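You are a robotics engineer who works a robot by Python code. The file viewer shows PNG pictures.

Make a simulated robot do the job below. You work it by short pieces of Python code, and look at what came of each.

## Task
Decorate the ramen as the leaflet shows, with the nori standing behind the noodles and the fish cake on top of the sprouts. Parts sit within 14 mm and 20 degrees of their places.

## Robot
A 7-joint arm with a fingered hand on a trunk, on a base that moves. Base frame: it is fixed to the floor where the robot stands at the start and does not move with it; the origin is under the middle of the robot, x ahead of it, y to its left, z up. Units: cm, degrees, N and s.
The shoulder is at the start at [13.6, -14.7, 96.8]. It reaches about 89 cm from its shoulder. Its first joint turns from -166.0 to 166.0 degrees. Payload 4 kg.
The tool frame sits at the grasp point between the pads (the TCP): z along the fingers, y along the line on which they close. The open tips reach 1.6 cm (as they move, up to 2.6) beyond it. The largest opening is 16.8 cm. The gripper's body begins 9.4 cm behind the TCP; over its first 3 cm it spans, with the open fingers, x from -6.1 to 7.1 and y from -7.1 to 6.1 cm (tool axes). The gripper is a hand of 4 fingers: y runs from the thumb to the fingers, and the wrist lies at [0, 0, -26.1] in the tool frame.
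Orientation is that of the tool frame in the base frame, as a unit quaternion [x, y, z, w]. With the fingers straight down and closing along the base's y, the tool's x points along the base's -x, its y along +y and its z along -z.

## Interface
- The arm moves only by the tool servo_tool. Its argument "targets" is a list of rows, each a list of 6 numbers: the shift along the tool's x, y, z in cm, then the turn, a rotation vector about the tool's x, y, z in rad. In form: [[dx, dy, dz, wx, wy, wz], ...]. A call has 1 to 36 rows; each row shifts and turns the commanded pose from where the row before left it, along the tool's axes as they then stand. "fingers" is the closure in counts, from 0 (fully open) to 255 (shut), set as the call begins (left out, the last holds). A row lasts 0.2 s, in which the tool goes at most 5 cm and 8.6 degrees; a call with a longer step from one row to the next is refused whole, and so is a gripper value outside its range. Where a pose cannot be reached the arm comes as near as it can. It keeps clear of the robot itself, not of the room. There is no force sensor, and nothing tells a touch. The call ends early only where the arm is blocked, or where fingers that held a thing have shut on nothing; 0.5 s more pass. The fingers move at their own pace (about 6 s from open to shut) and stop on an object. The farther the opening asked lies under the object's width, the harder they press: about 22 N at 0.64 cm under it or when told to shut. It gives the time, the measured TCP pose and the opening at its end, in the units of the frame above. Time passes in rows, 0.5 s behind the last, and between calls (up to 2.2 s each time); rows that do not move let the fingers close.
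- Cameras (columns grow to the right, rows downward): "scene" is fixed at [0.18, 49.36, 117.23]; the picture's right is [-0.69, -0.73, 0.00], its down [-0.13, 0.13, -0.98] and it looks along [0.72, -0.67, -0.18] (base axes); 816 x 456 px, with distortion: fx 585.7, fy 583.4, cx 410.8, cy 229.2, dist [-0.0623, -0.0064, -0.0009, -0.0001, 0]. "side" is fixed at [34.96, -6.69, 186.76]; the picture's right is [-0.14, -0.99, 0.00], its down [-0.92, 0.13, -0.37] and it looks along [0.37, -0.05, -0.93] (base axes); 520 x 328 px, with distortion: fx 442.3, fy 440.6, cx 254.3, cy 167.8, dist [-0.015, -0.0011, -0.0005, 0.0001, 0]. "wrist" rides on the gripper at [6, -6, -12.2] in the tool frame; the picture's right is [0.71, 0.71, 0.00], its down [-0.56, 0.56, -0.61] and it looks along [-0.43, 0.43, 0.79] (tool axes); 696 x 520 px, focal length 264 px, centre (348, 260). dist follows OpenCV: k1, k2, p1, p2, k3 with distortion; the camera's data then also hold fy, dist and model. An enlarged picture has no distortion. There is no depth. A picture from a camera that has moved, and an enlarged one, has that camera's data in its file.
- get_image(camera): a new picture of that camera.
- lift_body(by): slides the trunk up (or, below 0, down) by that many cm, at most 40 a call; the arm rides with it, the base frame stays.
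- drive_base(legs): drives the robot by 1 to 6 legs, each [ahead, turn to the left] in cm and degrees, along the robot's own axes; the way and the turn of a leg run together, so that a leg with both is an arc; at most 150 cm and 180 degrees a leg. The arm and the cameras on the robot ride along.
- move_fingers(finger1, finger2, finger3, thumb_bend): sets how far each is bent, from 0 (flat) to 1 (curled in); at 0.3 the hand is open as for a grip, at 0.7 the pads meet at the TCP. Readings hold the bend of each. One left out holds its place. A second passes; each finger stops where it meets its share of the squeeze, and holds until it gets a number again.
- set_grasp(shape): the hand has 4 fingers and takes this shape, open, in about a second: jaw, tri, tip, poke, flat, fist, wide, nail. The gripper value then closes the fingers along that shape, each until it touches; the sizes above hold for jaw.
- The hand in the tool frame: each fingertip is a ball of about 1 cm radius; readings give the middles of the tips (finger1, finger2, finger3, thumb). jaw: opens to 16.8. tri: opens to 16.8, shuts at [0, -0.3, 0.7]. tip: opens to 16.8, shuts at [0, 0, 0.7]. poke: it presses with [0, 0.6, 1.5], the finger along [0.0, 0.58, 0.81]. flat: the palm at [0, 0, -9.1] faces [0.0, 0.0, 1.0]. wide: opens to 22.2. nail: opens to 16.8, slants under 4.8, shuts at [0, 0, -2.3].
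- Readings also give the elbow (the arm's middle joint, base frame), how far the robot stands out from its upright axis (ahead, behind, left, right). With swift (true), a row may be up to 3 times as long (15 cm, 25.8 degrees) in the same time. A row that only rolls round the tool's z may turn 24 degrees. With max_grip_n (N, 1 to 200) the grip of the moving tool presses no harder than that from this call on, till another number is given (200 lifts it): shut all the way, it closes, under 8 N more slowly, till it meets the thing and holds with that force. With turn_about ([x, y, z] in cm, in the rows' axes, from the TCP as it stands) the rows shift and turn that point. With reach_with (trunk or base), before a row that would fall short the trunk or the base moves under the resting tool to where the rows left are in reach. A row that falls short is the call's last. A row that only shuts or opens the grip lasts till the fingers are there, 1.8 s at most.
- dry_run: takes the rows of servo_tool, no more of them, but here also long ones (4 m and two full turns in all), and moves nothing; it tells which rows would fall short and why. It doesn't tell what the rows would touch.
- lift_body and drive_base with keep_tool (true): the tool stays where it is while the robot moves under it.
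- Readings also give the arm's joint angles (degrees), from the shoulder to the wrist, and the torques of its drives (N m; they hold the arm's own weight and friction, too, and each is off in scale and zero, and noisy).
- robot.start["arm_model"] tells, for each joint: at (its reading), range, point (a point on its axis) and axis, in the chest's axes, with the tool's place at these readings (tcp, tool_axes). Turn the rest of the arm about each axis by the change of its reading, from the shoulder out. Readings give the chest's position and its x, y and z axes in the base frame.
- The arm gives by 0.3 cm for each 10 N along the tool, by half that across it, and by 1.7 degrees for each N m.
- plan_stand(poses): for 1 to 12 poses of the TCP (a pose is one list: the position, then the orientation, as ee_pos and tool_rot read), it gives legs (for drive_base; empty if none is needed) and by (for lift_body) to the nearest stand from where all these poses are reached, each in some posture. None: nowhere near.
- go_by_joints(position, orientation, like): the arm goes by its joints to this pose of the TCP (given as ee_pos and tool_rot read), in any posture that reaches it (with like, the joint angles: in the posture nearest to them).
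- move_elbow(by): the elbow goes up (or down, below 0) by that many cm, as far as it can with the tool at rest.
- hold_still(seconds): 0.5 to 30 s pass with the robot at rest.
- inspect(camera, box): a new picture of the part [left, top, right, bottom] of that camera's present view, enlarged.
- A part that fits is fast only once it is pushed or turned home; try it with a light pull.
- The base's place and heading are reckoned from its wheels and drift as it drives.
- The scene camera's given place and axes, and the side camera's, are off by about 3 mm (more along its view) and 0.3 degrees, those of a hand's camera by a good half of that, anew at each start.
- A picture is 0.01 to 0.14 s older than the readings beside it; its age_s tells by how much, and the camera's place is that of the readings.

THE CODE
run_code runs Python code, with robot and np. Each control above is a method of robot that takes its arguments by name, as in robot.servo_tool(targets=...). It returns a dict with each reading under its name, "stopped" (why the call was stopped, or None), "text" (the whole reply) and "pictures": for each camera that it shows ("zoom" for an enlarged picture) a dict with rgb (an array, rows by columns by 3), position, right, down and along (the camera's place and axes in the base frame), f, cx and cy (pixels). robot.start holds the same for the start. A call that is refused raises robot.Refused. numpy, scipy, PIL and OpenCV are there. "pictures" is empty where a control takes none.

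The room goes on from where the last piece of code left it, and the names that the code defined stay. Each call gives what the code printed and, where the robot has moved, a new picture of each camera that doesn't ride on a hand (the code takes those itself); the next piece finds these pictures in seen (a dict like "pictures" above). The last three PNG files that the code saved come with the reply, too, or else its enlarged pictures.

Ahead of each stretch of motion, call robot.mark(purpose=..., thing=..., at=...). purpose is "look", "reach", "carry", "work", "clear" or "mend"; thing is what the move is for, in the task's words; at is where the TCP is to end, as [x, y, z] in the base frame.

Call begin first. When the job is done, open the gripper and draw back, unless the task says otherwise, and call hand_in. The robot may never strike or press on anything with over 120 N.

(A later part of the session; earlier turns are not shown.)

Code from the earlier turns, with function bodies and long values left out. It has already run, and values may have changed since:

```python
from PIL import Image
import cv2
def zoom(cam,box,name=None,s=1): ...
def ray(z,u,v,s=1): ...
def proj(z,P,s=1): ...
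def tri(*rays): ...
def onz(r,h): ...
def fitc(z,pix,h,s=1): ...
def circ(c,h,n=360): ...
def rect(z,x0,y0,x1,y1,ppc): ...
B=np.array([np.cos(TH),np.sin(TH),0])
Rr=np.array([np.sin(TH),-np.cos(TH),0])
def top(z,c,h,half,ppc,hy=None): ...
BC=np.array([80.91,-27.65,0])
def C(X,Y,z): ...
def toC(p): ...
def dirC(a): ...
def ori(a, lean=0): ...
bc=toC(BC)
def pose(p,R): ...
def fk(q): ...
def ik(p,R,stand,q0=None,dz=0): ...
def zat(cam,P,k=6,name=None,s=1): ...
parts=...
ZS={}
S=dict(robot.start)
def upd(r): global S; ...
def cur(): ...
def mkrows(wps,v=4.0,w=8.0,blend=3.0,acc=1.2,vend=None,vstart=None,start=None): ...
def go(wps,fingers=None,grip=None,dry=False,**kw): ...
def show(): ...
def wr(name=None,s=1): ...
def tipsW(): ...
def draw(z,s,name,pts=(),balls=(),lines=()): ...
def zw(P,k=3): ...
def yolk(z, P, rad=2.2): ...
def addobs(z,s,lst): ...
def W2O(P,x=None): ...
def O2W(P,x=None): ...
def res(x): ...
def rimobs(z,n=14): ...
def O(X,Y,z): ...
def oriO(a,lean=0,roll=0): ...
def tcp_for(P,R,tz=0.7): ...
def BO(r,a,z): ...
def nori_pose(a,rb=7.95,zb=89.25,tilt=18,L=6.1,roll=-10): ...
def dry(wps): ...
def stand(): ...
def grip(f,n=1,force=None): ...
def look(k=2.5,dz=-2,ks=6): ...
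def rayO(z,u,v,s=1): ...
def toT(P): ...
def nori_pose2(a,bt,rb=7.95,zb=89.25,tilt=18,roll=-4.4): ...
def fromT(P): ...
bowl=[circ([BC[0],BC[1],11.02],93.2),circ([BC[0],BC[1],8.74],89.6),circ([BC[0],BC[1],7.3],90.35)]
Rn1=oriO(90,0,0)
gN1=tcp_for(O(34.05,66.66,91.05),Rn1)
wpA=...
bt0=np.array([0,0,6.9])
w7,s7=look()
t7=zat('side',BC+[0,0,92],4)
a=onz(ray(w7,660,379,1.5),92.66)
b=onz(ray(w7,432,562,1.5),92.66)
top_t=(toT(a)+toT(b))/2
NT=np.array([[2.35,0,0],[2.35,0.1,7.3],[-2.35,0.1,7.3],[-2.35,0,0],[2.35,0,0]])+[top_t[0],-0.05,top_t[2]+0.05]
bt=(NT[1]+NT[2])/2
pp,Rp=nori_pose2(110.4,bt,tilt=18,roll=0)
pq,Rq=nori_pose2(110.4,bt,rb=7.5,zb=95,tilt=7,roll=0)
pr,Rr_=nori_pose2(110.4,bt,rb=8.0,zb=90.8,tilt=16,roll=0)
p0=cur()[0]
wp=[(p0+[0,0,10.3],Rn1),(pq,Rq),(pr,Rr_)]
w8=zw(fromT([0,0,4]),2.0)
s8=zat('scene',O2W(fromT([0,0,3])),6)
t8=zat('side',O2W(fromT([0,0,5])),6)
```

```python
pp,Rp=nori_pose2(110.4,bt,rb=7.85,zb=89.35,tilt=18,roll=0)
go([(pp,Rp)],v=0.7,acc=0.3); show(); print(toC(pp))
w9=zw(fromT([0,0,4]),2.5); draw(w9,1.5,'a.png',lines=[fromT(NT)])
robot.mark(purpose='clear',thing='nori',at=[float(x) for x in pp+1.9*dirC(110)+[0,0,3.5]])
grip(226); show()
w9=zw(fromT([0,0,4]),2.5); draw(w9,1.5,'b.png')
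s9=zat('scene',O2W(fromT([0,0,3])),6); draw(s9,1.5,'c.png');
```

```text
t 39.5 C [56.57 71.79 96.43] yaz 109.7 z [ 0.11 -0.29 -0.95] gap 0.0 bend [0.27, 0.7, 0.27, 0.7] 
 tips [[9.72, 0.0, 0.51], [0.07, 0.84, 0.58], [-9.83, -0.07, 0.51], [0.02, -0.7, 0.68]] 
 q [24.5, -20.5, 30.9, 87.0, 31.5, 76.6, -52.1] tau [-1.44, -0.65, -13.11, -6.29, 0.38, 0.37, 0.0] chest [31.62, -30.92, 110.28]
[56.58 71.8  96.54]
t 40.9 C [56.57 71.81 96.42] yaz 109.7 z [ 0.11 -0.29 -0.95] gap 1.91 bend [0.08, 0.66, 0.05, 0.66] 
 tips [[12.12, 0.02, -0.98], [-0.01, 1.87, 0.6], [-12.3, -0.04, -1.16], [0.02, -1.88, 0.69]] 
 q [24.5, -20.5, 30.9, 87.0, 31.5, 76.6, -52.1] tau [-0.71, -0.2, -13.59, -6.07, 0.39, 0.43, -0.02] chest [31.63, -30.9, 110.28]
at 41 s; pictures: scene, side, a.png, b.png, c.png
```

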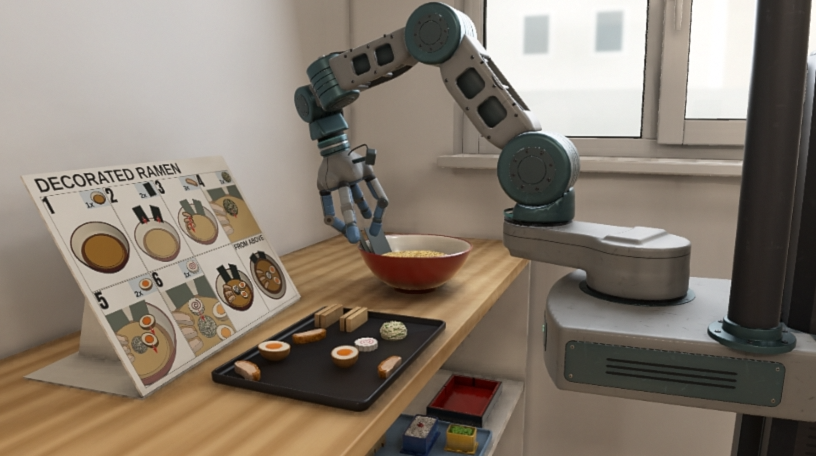

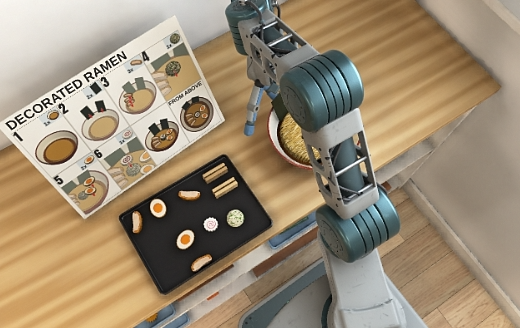

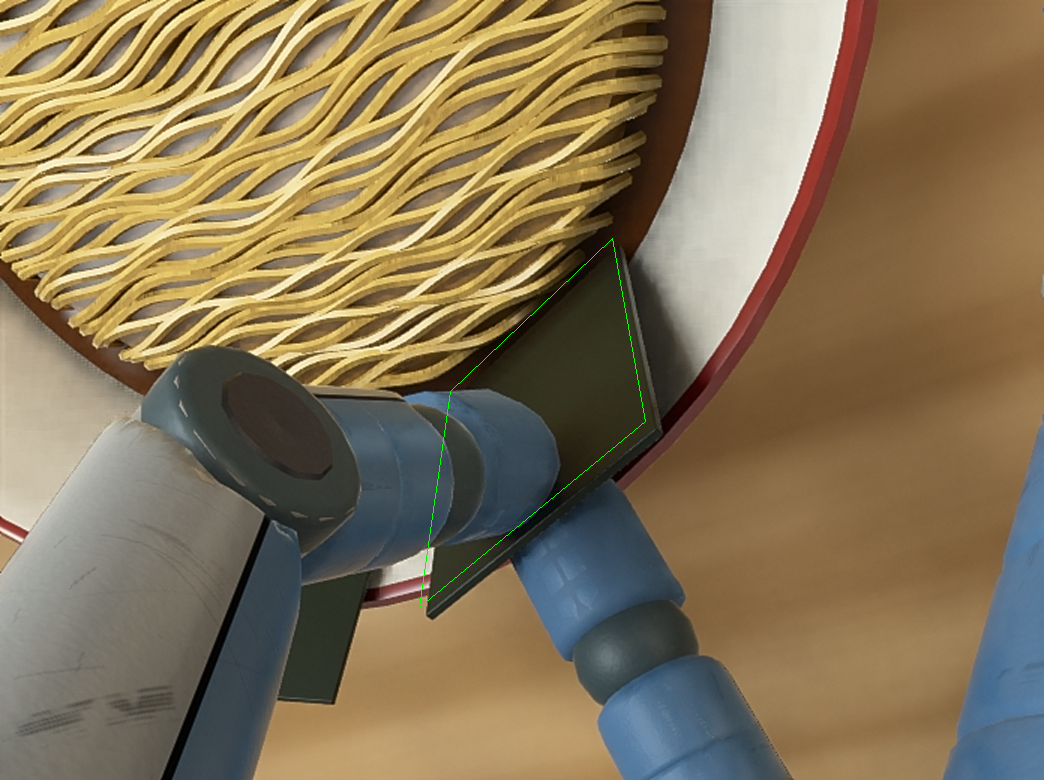

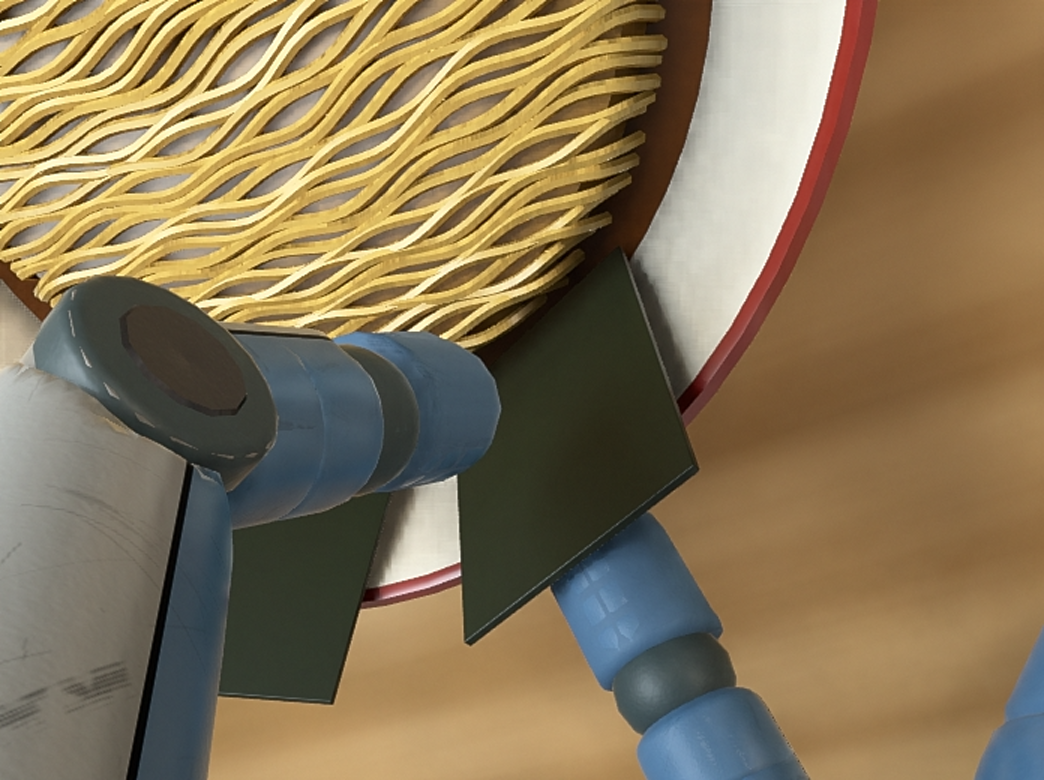

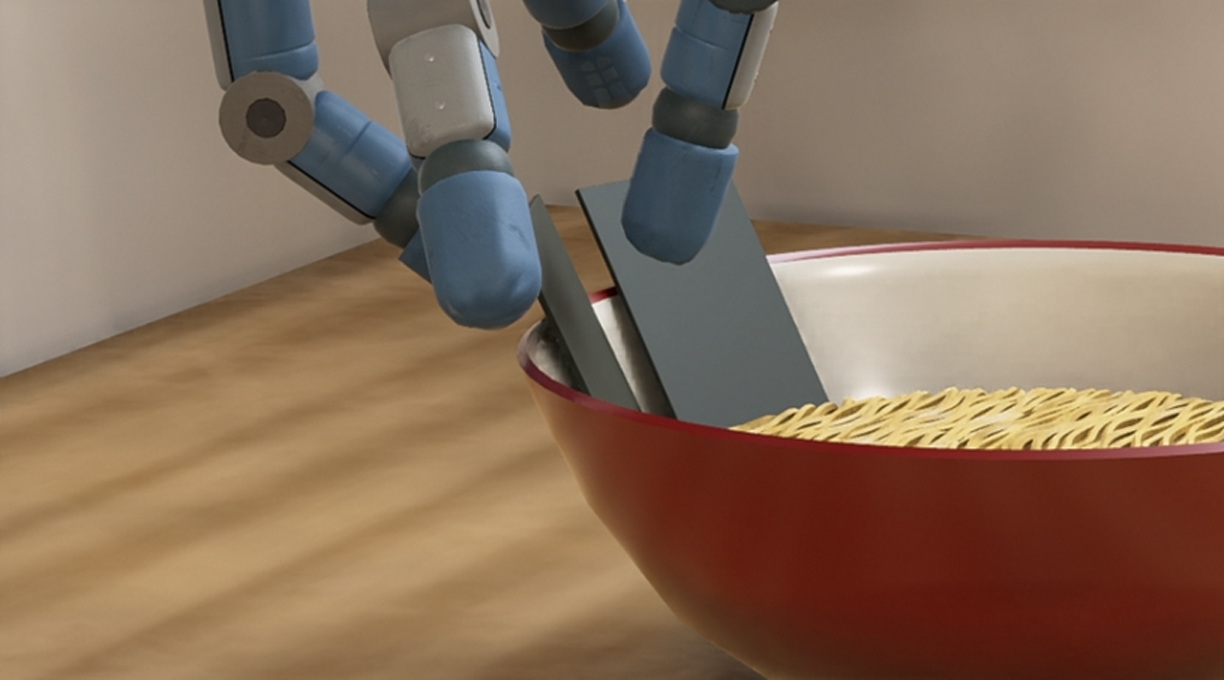

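```python
PK={'p1':((26.32,66.13),-126.4),'p2':((11.66,66.76),-26.4),'p3':((20.13,49.52),91.0)}
PL={'back':((-4.75,2.52),67.3),'mid':((-4.99,-0.59),90.0),'front':((-4.3,-3.65),113.7)}
def d2(a): return np.array([np.cos(np.radians(a)),np.sin(np.radians(a))])
def pk(m,n,u,v): return np.array(m)+u*d2(n)+v*d2(n+90)
g2=pk(*PK['p2'],0.8,0.4); Rg=oriO(-26.4); gP=tcp_for(O(g2[0],g2[1],86.05),Rg)
p0=cur()[0]
wpA=[(p0+1.3*dirC(110)+[0,0,0.2],oriO(110.4,15)),(p0+1.9*dirC(110)+[0,0,4],oriO(110,7)),(p0-10*Rr+[0,0,4.5],oriO(90)),(gP+[0,0,8],Rg)]
dry(wpA+[(gP,Rg)])
go(wpA[:2],v=2,acc=0.8,vstart=0.25,blend=0.8)
robot.mark(purpose='reach',thing='pork slice',at=[float(x) for x in gP])
go(wpA[2:],v=4,acc=1.0,fingers=208); show()
upd(robot.move_fingers(finger1=1.0,finger3=0.0)); show()
wa=wr('a.png',1.5); sa=zat('scene',O2W(fromT([0,0,-1])),3); draw(sa,1.5,'b.png',balls=O2W(tipsW()))
ta=zat('side',BC+[0,0,94],3); draw(ta,2,'c.png');
```

```text
every row is in reach
fingertips at the last pose, as now bent (base frame): [[79.3, 15.8, 88.3], [67.2, 14.4, 86.7], [54.9, 16.8, 88.6], [67.3, 18.2, 86.6]]
t 47.3 C [13.47 68.   95.09] yaz -27.1 z [-0.  0. -1.] gap 3.05 bend [0.04, 0.63, 0.04, 0.63] 
 tips [[12.33, 0.02, -1.32], [-0.03, 2.46, 0.74], [-12.43, -0.04, -1.32], [0.0, -2.5, 0.69]] 
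 q [-31.0, 2.0, 17.6, 106.3, 0.0, 55.8, 147.5] tau [-0.86, 0.01, -11.71, -6.54, 0.03, 0.02, 0.04] chest [31.63, -30.86, 110.28]
t 48.5 C [13.5  67.99 95.11] yaz -27.0 z [-0.    0.01 -1.  ] gap 10.11 bend [0.15, 0.63, 0.0, 0.63] 
 tips [[11.26, 0.0, -0.3], [-0.03, 2.46, 0.74], [-12.61, 0.01, -1.54], [0.0, -2.5, 0.69]] 
 q [-30.9, 2.0, 17.5, 106.4, 0.0, 55.7, 147.4] tau [-0.67, -0.32, -11.74, -6.69, 0.08, 0.0, 0.0] chest [31.62, -30.89, 110.28]
at 49 s; pictures: scene, side, a.png, b.png, c.png
```

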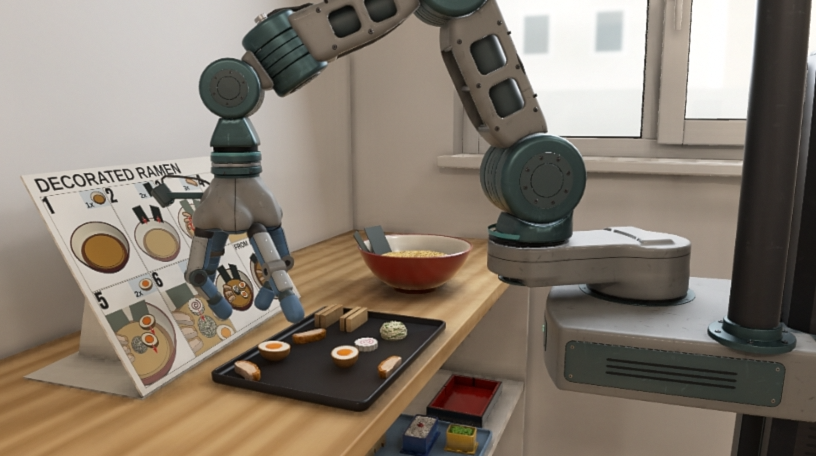

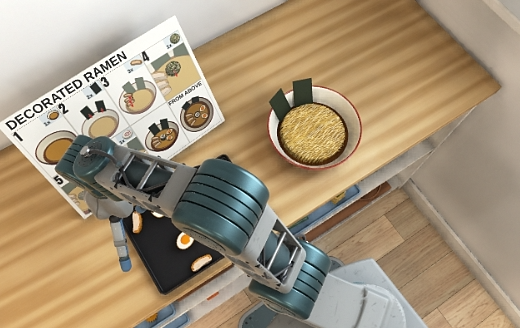

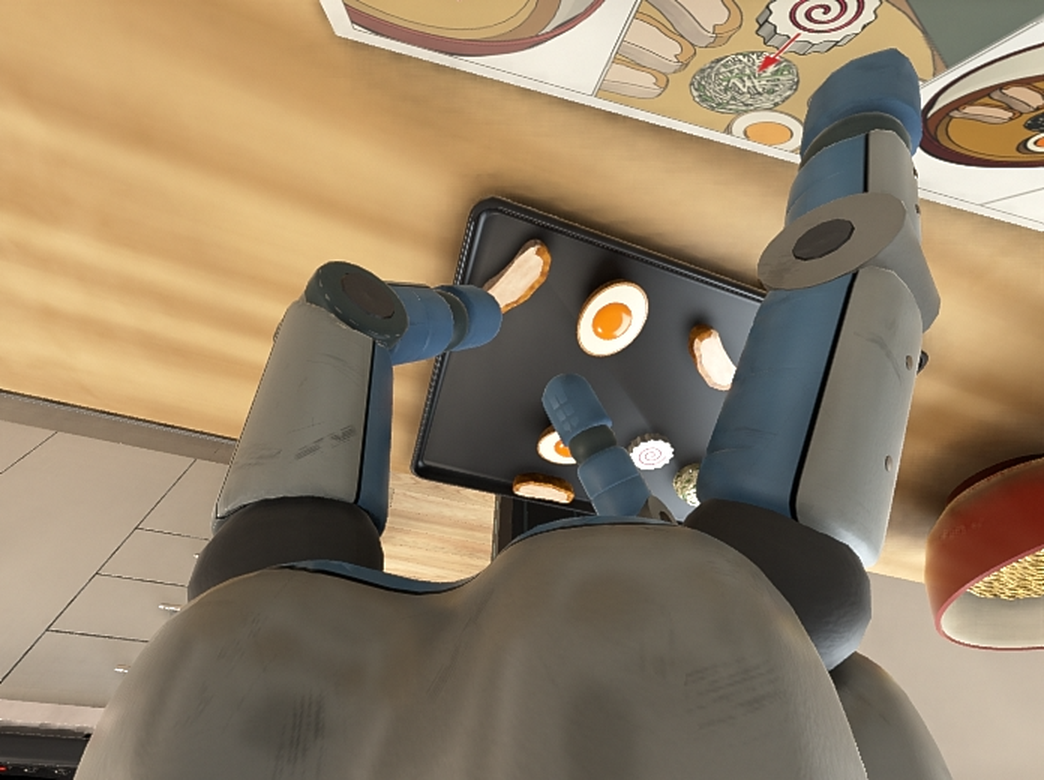

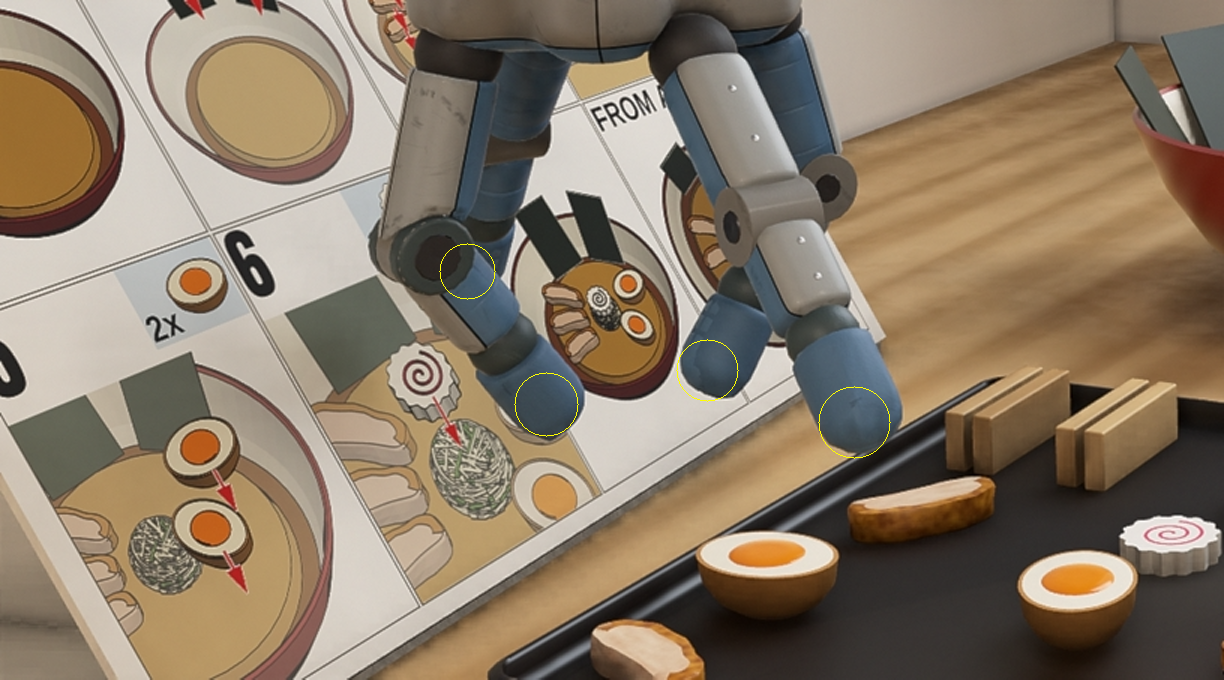

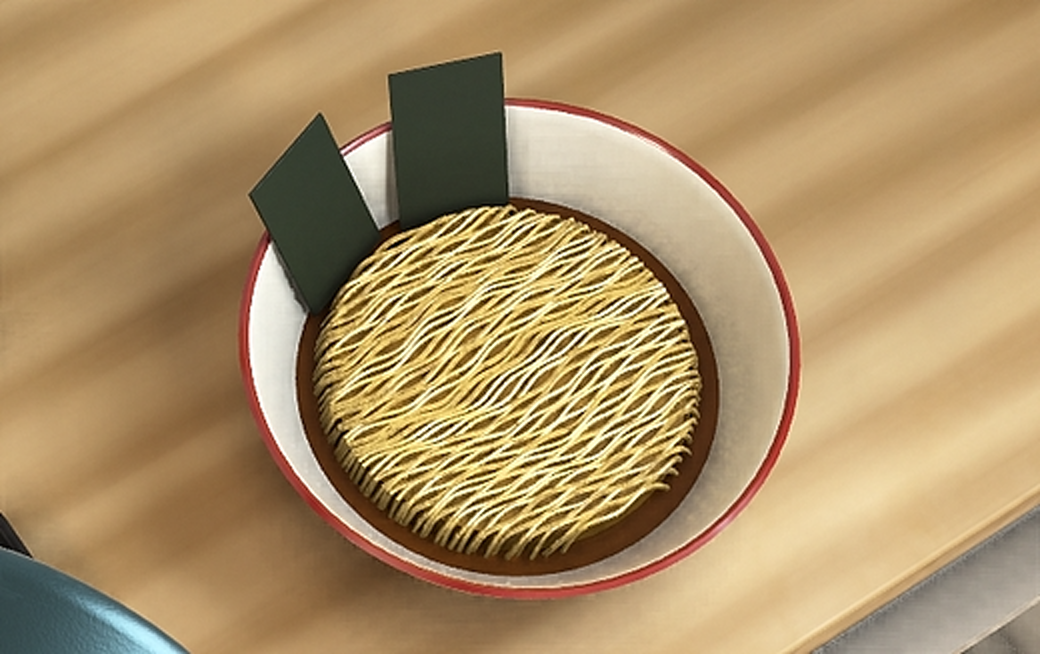

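```python
def toB(P): return toC(np.array(P)-BC)
for nm,uv in dict(LL=(250,195),LR=(320,114),RL=(389,75),RR=(500,53)).items(): print(nm,toB(onz(ray(ta,*uv,2),95.6)))
print(toB(tri(ray(ta,320,114,2),ray(sa,1130,47,1.5))[0]),toB(tri(ray(ta,389,75,2),ray(sa,1162,36,1.5))[0]))
for i in range(4):
    b0=S['bend'][0]; upd(robot.hold_still(seconds=2.5)); print(S['bend'],S['fingertips'])
    if S['bend'][0]>0.97 or S['bend'][0]-b0<0.03: break
wa=wr('a.png',1.5); sa=zat('scene',O2W(fromT([0,0,-1])),3); draw(sa,1.5,'b.png',balls=O2W(tipsW()));
```

```text
LL [-6.19 10.25 95.6 ]
LR [-1.72 11.84 95.6 ]
RL [ 1.68 11.84 95.6 ]
RR [ 6.09 10.23 95.6 ]
[-1.66 11.84 95.49] [ 1.78 11.9  95.4 ]
[0.36, 0.63, 0.0, 0.63] [[7.91, 0.0, 1.25], [-0.03, 2.46, 0.74], [-13.04, 0.04, -1.93], [0.0, -2.5, 0.69]]
[0.51, 0.63, 0.0, 0.63] [[4.54, -0.03, 1.59], [-0.03, 2.46, 0.74], [-13.16, 0.03, -2.03], [0.0, -2.5, 0.69]]
[0.69, 0.63, 0.0, 0.63] [[1.02, -0.04, 0.76], [-0.03, 2.46, 0.74], [-13.16, 0.03, -2.03], [0.0, -2.5, 0.69]]
[0.82, 0.63, 0.0, 0.63] [[-1.55, 0.05, -0.97], [-0.03, 2.46, 0.74], [-13.16, 0.03, -2.03], [0.0, -2.5, 0.69]]
at 59 s; pictures: scene, side, a.png, b.png
```

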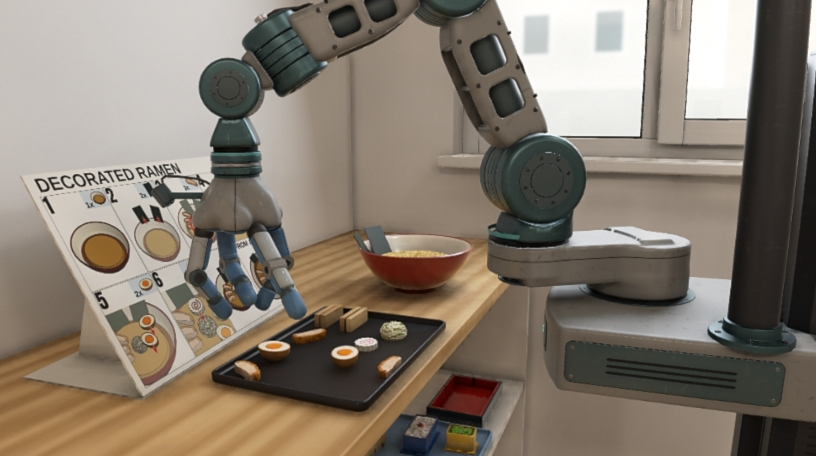

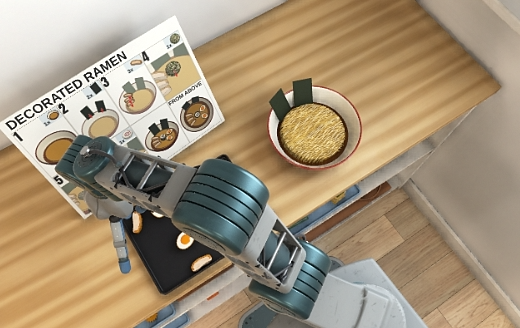

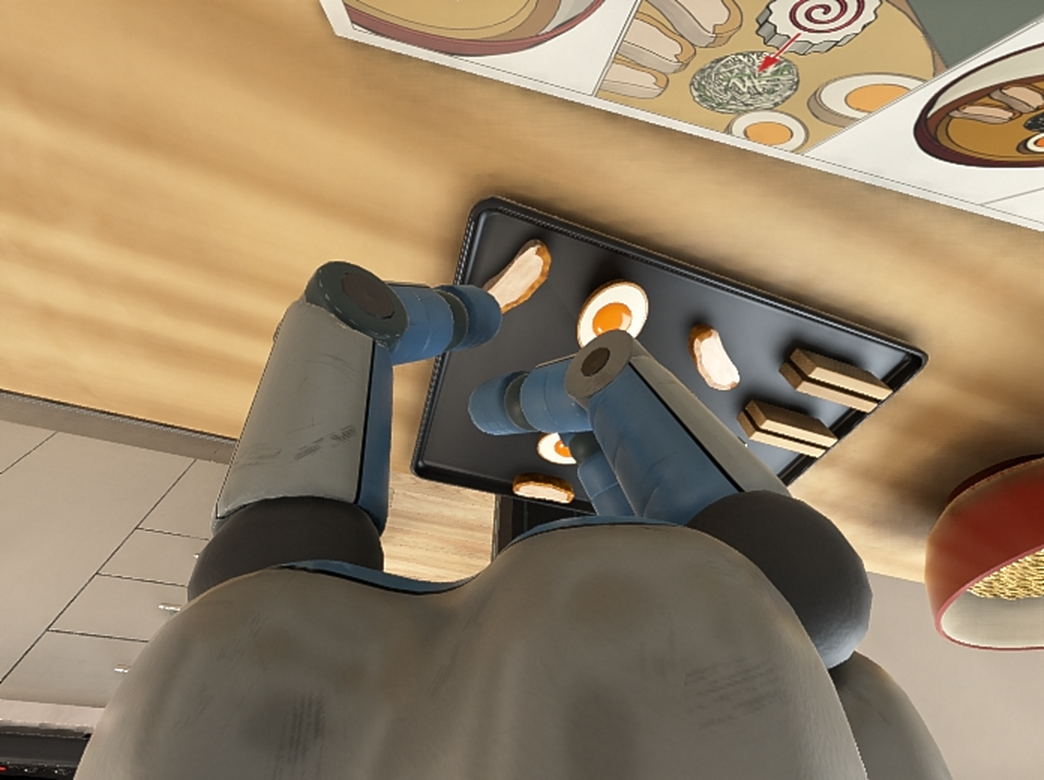

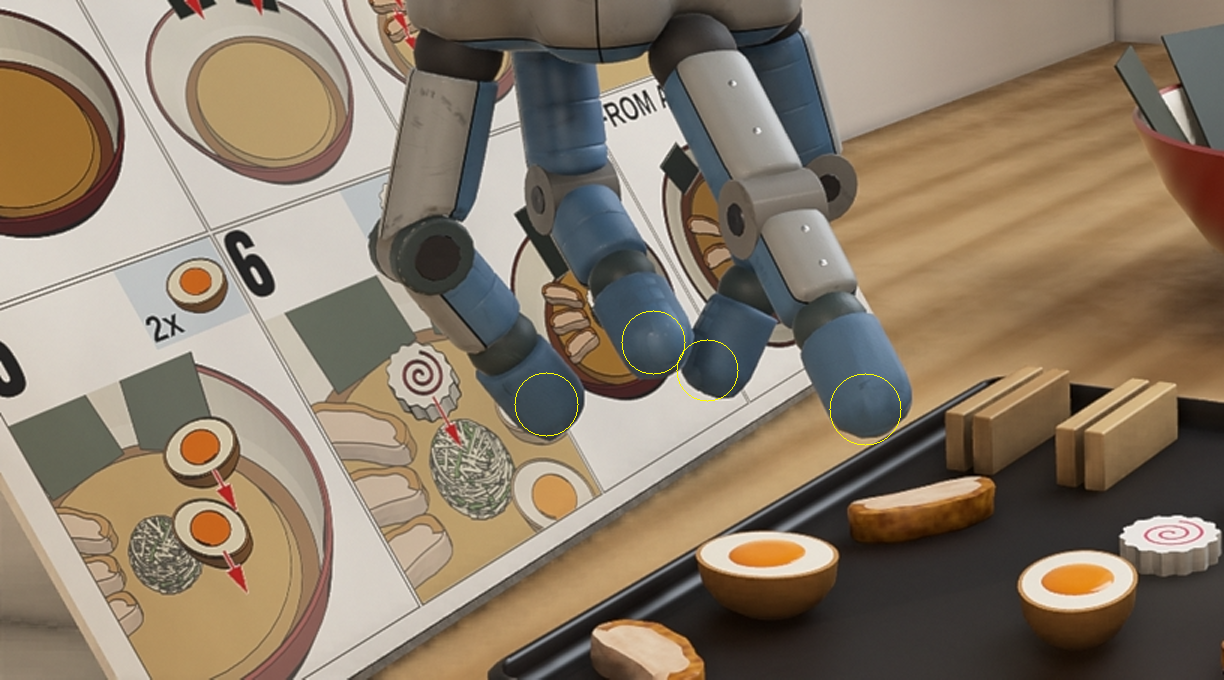

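```python
upd(robot.move_fingers(finger2=0.635,thumb_bend=0.635)); show()
def topO(z,P,half=4,ppc=50):
    xs=np.arange(-half,half,1/ppc); X,Y=np.meshgrid(xs,-xs)
    Q=W2O(np.array(P)+X.reshape(-1,1)*Rr+Y.reshape(-1,1)*B); q=proj(z,Q).astype('float32')
    return cv2.remap(z['rgb'],q[:,0].reshape(X.shape),q[:,1].reshape(X.shape),cv2.INTER_CUBIC)
def cmp(keys,name='a.png',k=3):
    rows=[]
    for kk in keys:
        p=parts[kk]; z=zw(O(*p),k); a=topO(z,C(*p)).copy(); b=top(ZS[kk],C(*p),p[2],4,50).copy()
        m=((a.astype(int)+b)//2).astype('uint8')
        for im in (a,b):
            for t in O2W(tipsW())[[1,3]]:
                d=toC(t)-p; cv2.circle(im,(int(200+d[0]*50),int(200-d[1]*50)),48,(0,255,0),1)
        rows.append(np.hstack([a,b,m]))
    Image.fromarray(np.vstack(rows)).save(name)
cmp(['p2','p1'])
```

```text
t 59.7 C [13.5  67.99 95.11] yaz -27.0 z [-0.    0.01 -1.  ] gap 2.13 bend [0.83, 0.63, 0.0, 0.63] 
 tips [[-1.7, 0.04, -1.29], [-0.03, 2.43, 0.5], [-13.16, 0.03, -2.03], [0.05, -2.35, 0.65]] 
 q [-30.9, 2.0, 17.5, 106.4, 0.0, 55.7, 147.4] tau [-0.73, -0.26, -11.76, -6.55, 0.02, 0.03, -0.05] chest [31.62, -30.89, 110.28]
at 60 s; pictures: scene, side, a.png
```

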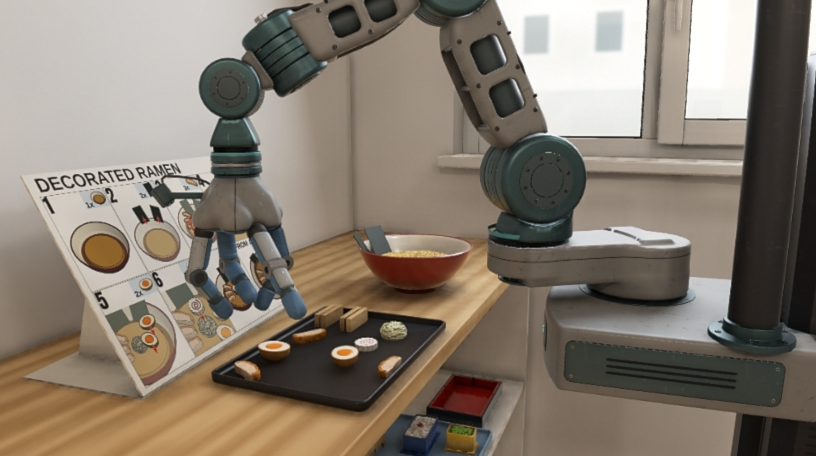

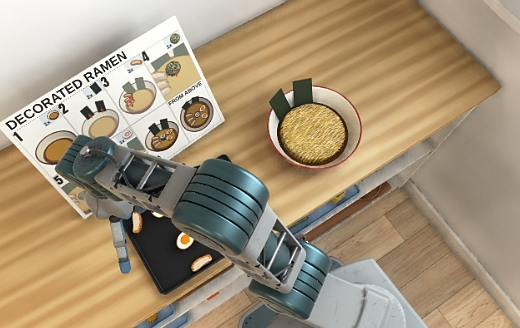

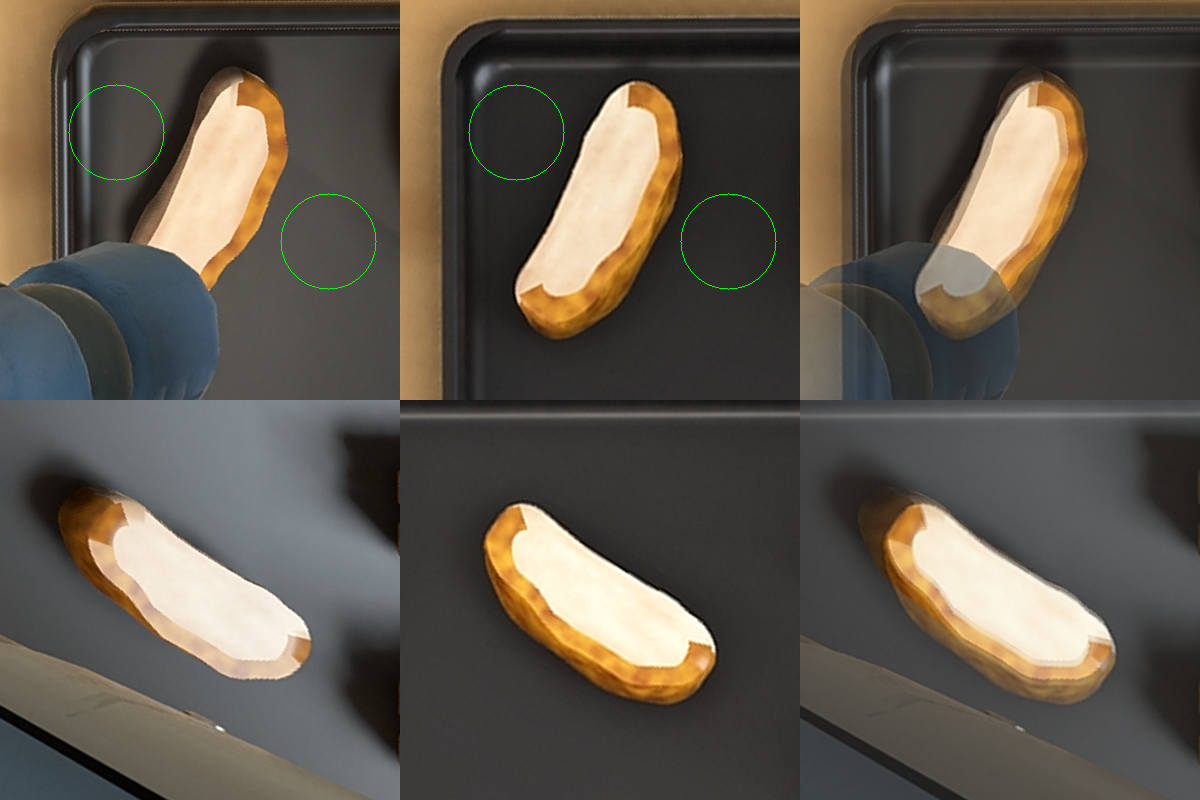

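```python
upd(robot.move_fingers(finger1=1.0,finger2=0.642,thumb_bend=0.642)); show()
tz=np.mean([S['fingertips'][1][2],S['fingertips'][3][2]])
gP=tcp_for(O(g2[0]+0.15,g2[1],86.05),Rg,tz)
go([(gP+[0,0,1.5],Rg)],v=1.5,acc=0.5,vend=0.3); show()
cmp(['p2'])
sa=zat('scene',O2W(fromT([0,0,0])),5); draw(sa,1.5,'b.png',balls=O2W(tipsW())); wr('c.png',1.5);
```

```text
t 61.0 C [13.5  67.98 95.11] yaz -27.0 z [-0.    0.01 -1.  ] gap 2.5 bend [0.86, 0.64, 0.0, 0.64] 
 tips [[-2.01, -0.02, -1.89], [-0.01, 2.15, 0.63], [-13.16, 0.03, -2.03], [-0.01, -2.25, 0.68]] 
 q [-30.9, 2.0, 17.5, 106.4, 0.0, 55.7, 147.4] tau [-0.74, -0.05, -11.43, -6.74, -0.01, 0.08, -0.03] chest [31.62, -30.89, 110.28]
t 63.1 C [13.6  67.95 88.95] yaz -27.0 z [-0. -0. -1.] gap 3.26 bend [0.9, 0.64, 0.0, 0.64] 
 tips [[-2.3, 0.01, -2.81], [-0.01, 2.15, 0.63], [-13.16, 0.03, -2.03], [-0.01, -2.25, 0.68]] 
 q [-31.1, 2.3, 25.1, 109.5, -0.1, 45.6, 147.3] tau [-0.42, -0.23, -12.72, -6.02, -0.1, 0.05, -0.07] chest [31.62, -30.89, 110.28]
at 63 s; pictures: scene, side, a.png, b.png, c.png
```

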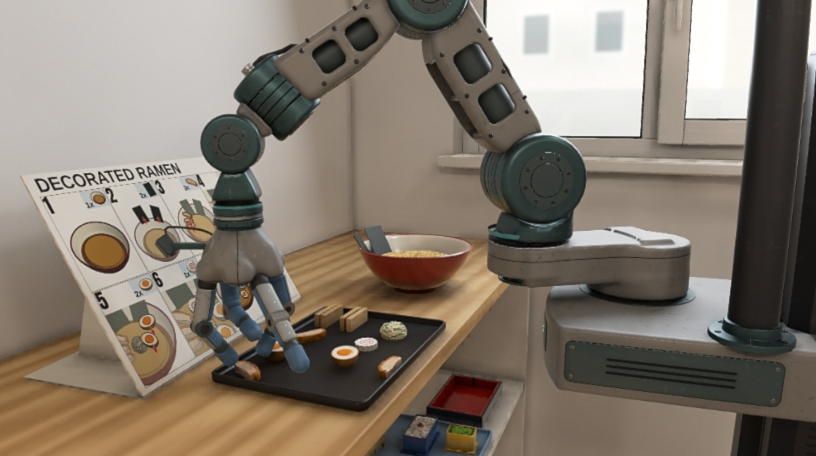

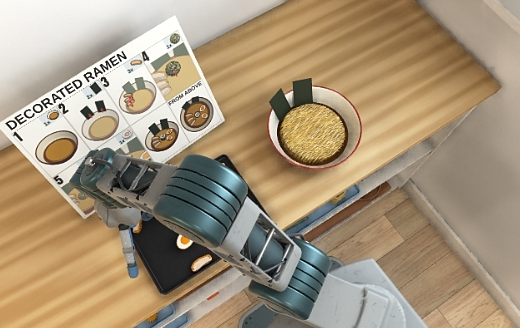

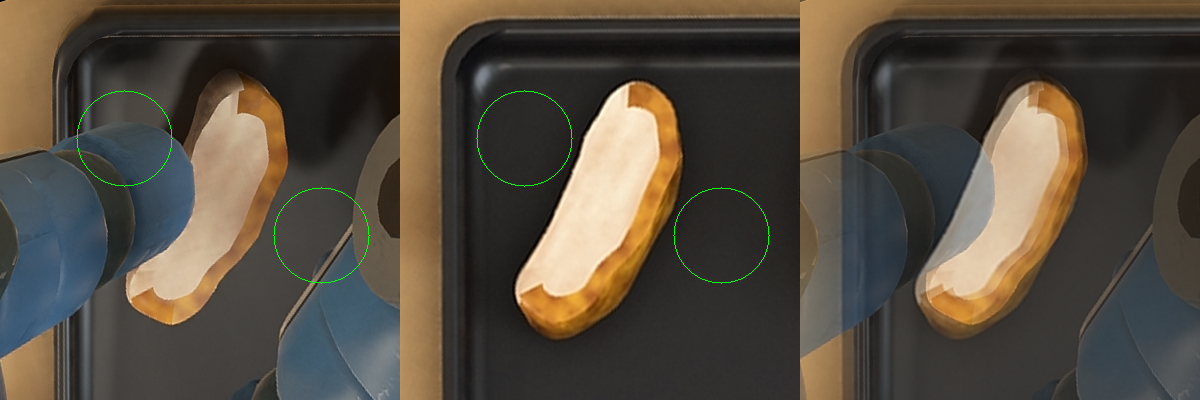

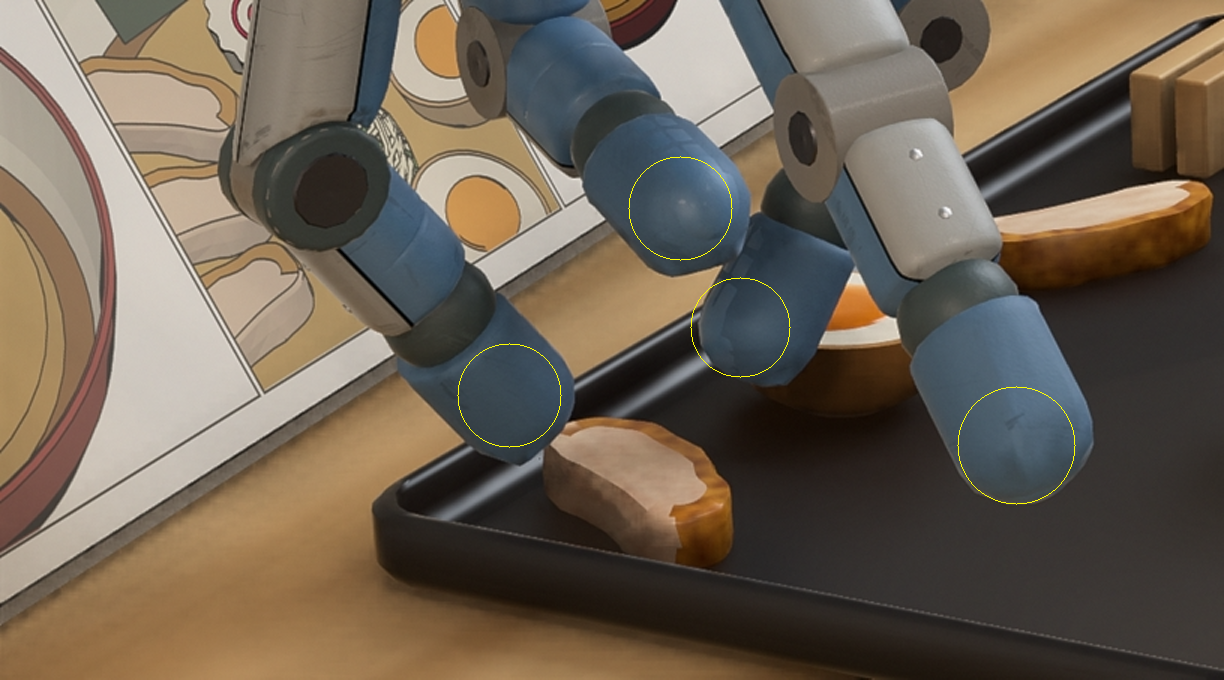

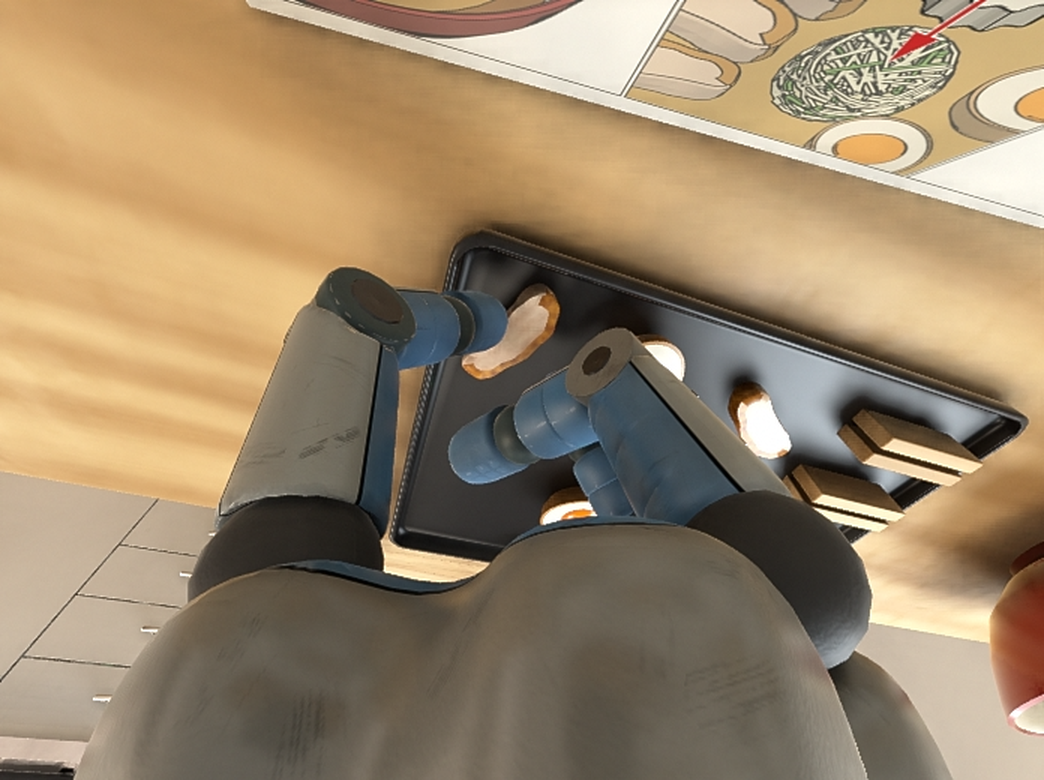

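```python
gP=tcp_for(O(g2[0]+0.15,g2[1]-0.03,86.05),Rg,0.655); print(toC(gP))
go([(gP,Rg)],v=0.7,acc=0.3); show()
sa=zat('scene',O2W(fromT([0,0,0])),6); draw(sa,1.5,'c.png',balls=O2W(tipsW()))
def pinch(b,bt_=None):
    upd(robot.move_fingers(finger2=b,thumb_bend=b if bt_ is None else bt_)); print(S['time_s'],S['bend'],S['fingertips'])
upd(robot.move_fingers(finger1=1.0,finger2=0.70,thumb_bend=0.70)); show()
cmp(['p2'])
sa=zat('scene',O2W(fromT([0,0,0])),6); draw(sa,1.5,'b.png',balls=O2W(tipsW()));
```

```text
[13.61 67.83 87.21]
t 64.6 C [13.68 67.76 87.08] yaz -27.0 z [-0.  0. -1.] gap 3.72 bend [0.93, 0.64, 0.0, 0.64] 
 tips [[-2.38, -0.05, -3.41], [-0.01, 2.15, 0.63], [-13.16, 0.03, -2.03], [-0.01, -2.25, 0.68]] 
 q [-31.2, 2.4, 26.8, 111.2, -0.1, 41.7, 147.2] tau [0.2, 0.21, -11.49, -4.92, 0.18, 0.14, -0.06] chest [31.6, -30.89, 110.28]
t 66.0 C [13.67 67.77 87.07] yaz -27.0 z [-0.  0. -1.] gap 3.85 bend [0.94, 0.65, 0.0, 0.67] 
 tips [[-2.49, 0.01, -3.76], [-0.01, 2.02, 0.63], [-13.16, 0.03, -2.03], [0.09, -1.6, 0.69]] 
 q [-31.2, 2.4, 26.9, 111.0, 0.0, 41.9, 147.3] tau [-0.71, -0.37, -11.4, -4.86, -0.08, 0.06, 0.01] chest [31.61, -30.9, 110.28]
at 66 s; pictures: scene, side, c.png, a.png, b.png
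```

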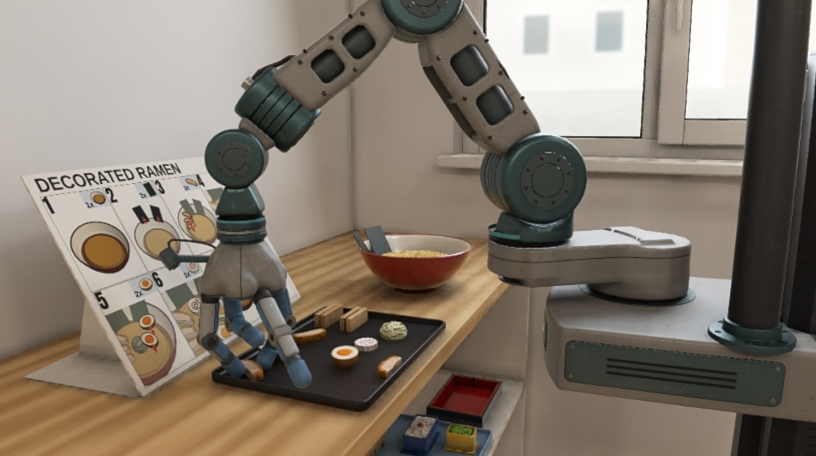

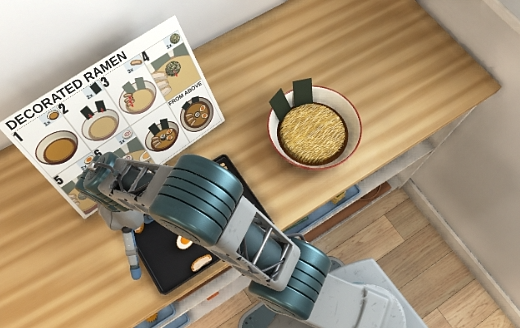

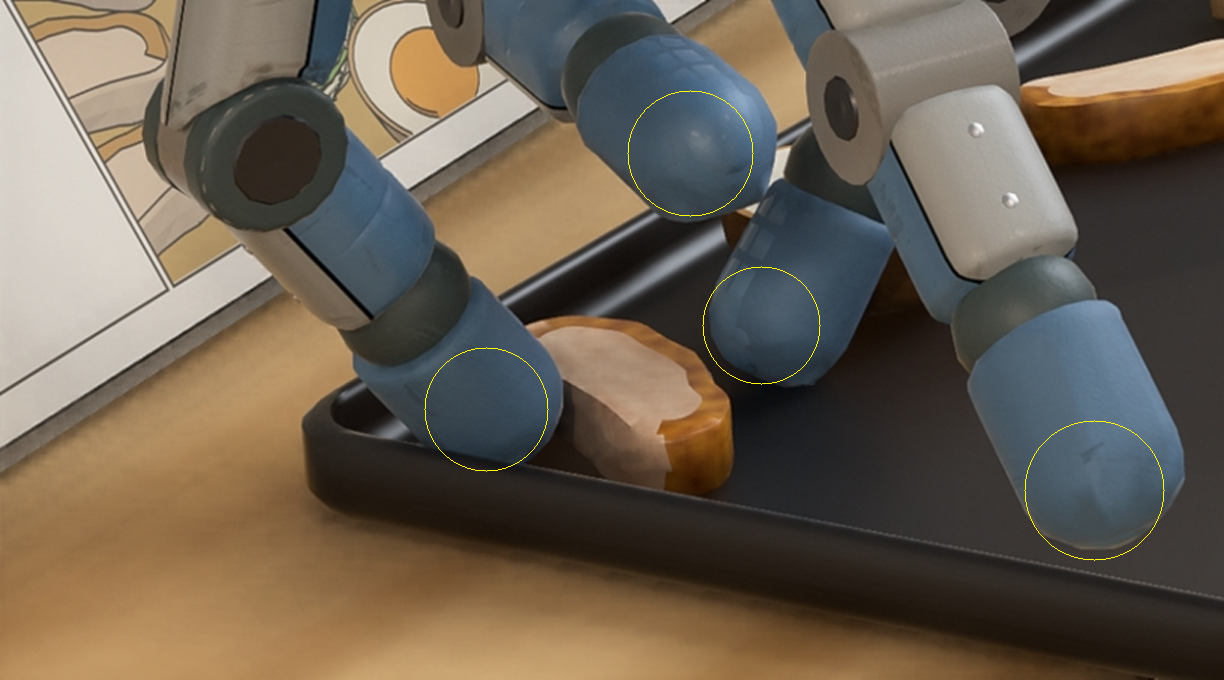

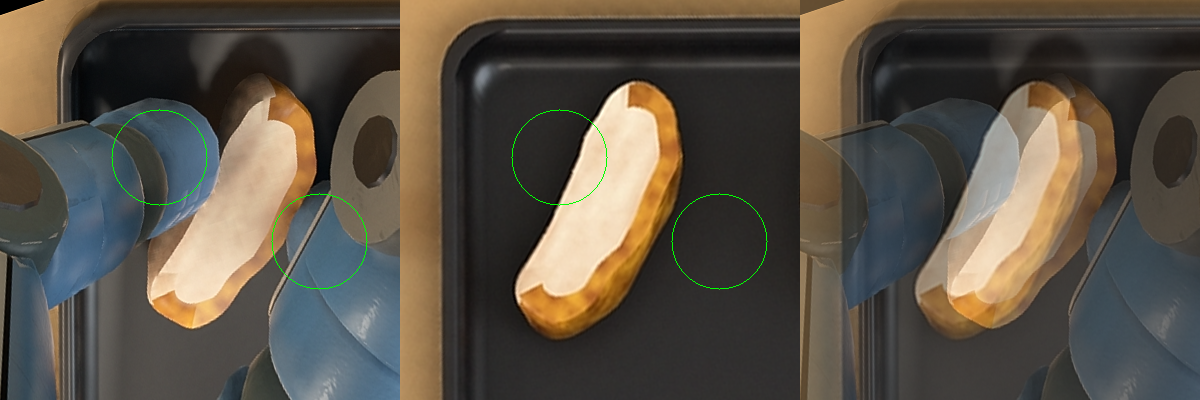

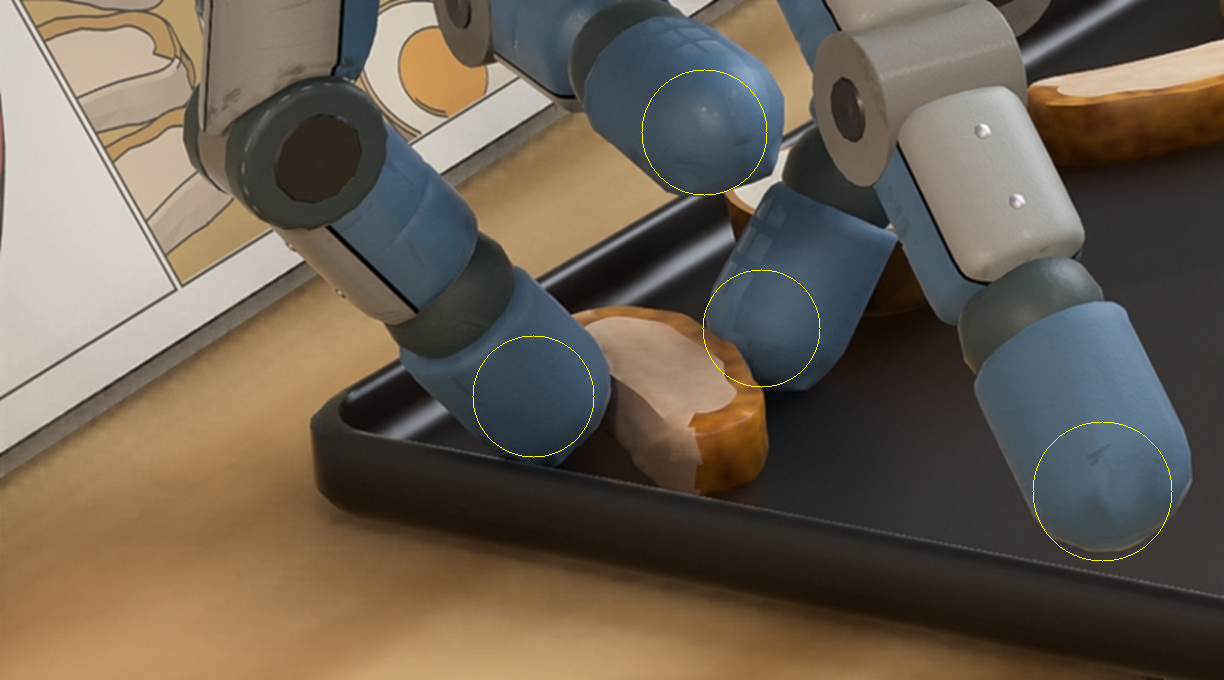

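```python
tgt=pk(*PL['back'],0.8,0.4)
robot.mark(purpose='carry',thing='pork slice',at=[float(x) for x in O(bc[0]+tgt[0],bc[1]+tgt[1],92.0)])
go([(cur()[0]+[0,0,4],Rg)],v=1.5,acc=0.5,vstart=0.25); show()
wa=zw(fromT([0,0,0.6]),3); draw(wa,1.5,'a.png')
sa=zat('scene',O2W(fromT([0,0,0])),6); draw(sa,1.5,'b.png',balls=O2W(tipsW()));
```

```text
t 67.7 C [13.45 67.89 91.1 ] yaz -27.5 z [ 0. -0. -1.] gap 4.24 bend [0.96, 0.64, 0.0, 0.69] 
 tips [[-2.49, -0.02, -4.24], [-0.05, 2.15, 0.81], [-13.16, 0.03, -2.03], [0.0, -1.37, 0.97]] 
 q [-31.4, 2.6, 22.1, 108.8, -0.1, 49.3, 147.8] tau [-0.34, -0.14, -11.59, -6.25, 0.03, 0.14, -0.09] chest [31.62, -30.88, 110.28]
at 68 s; pictures: scene, side, a.png, b.png
```

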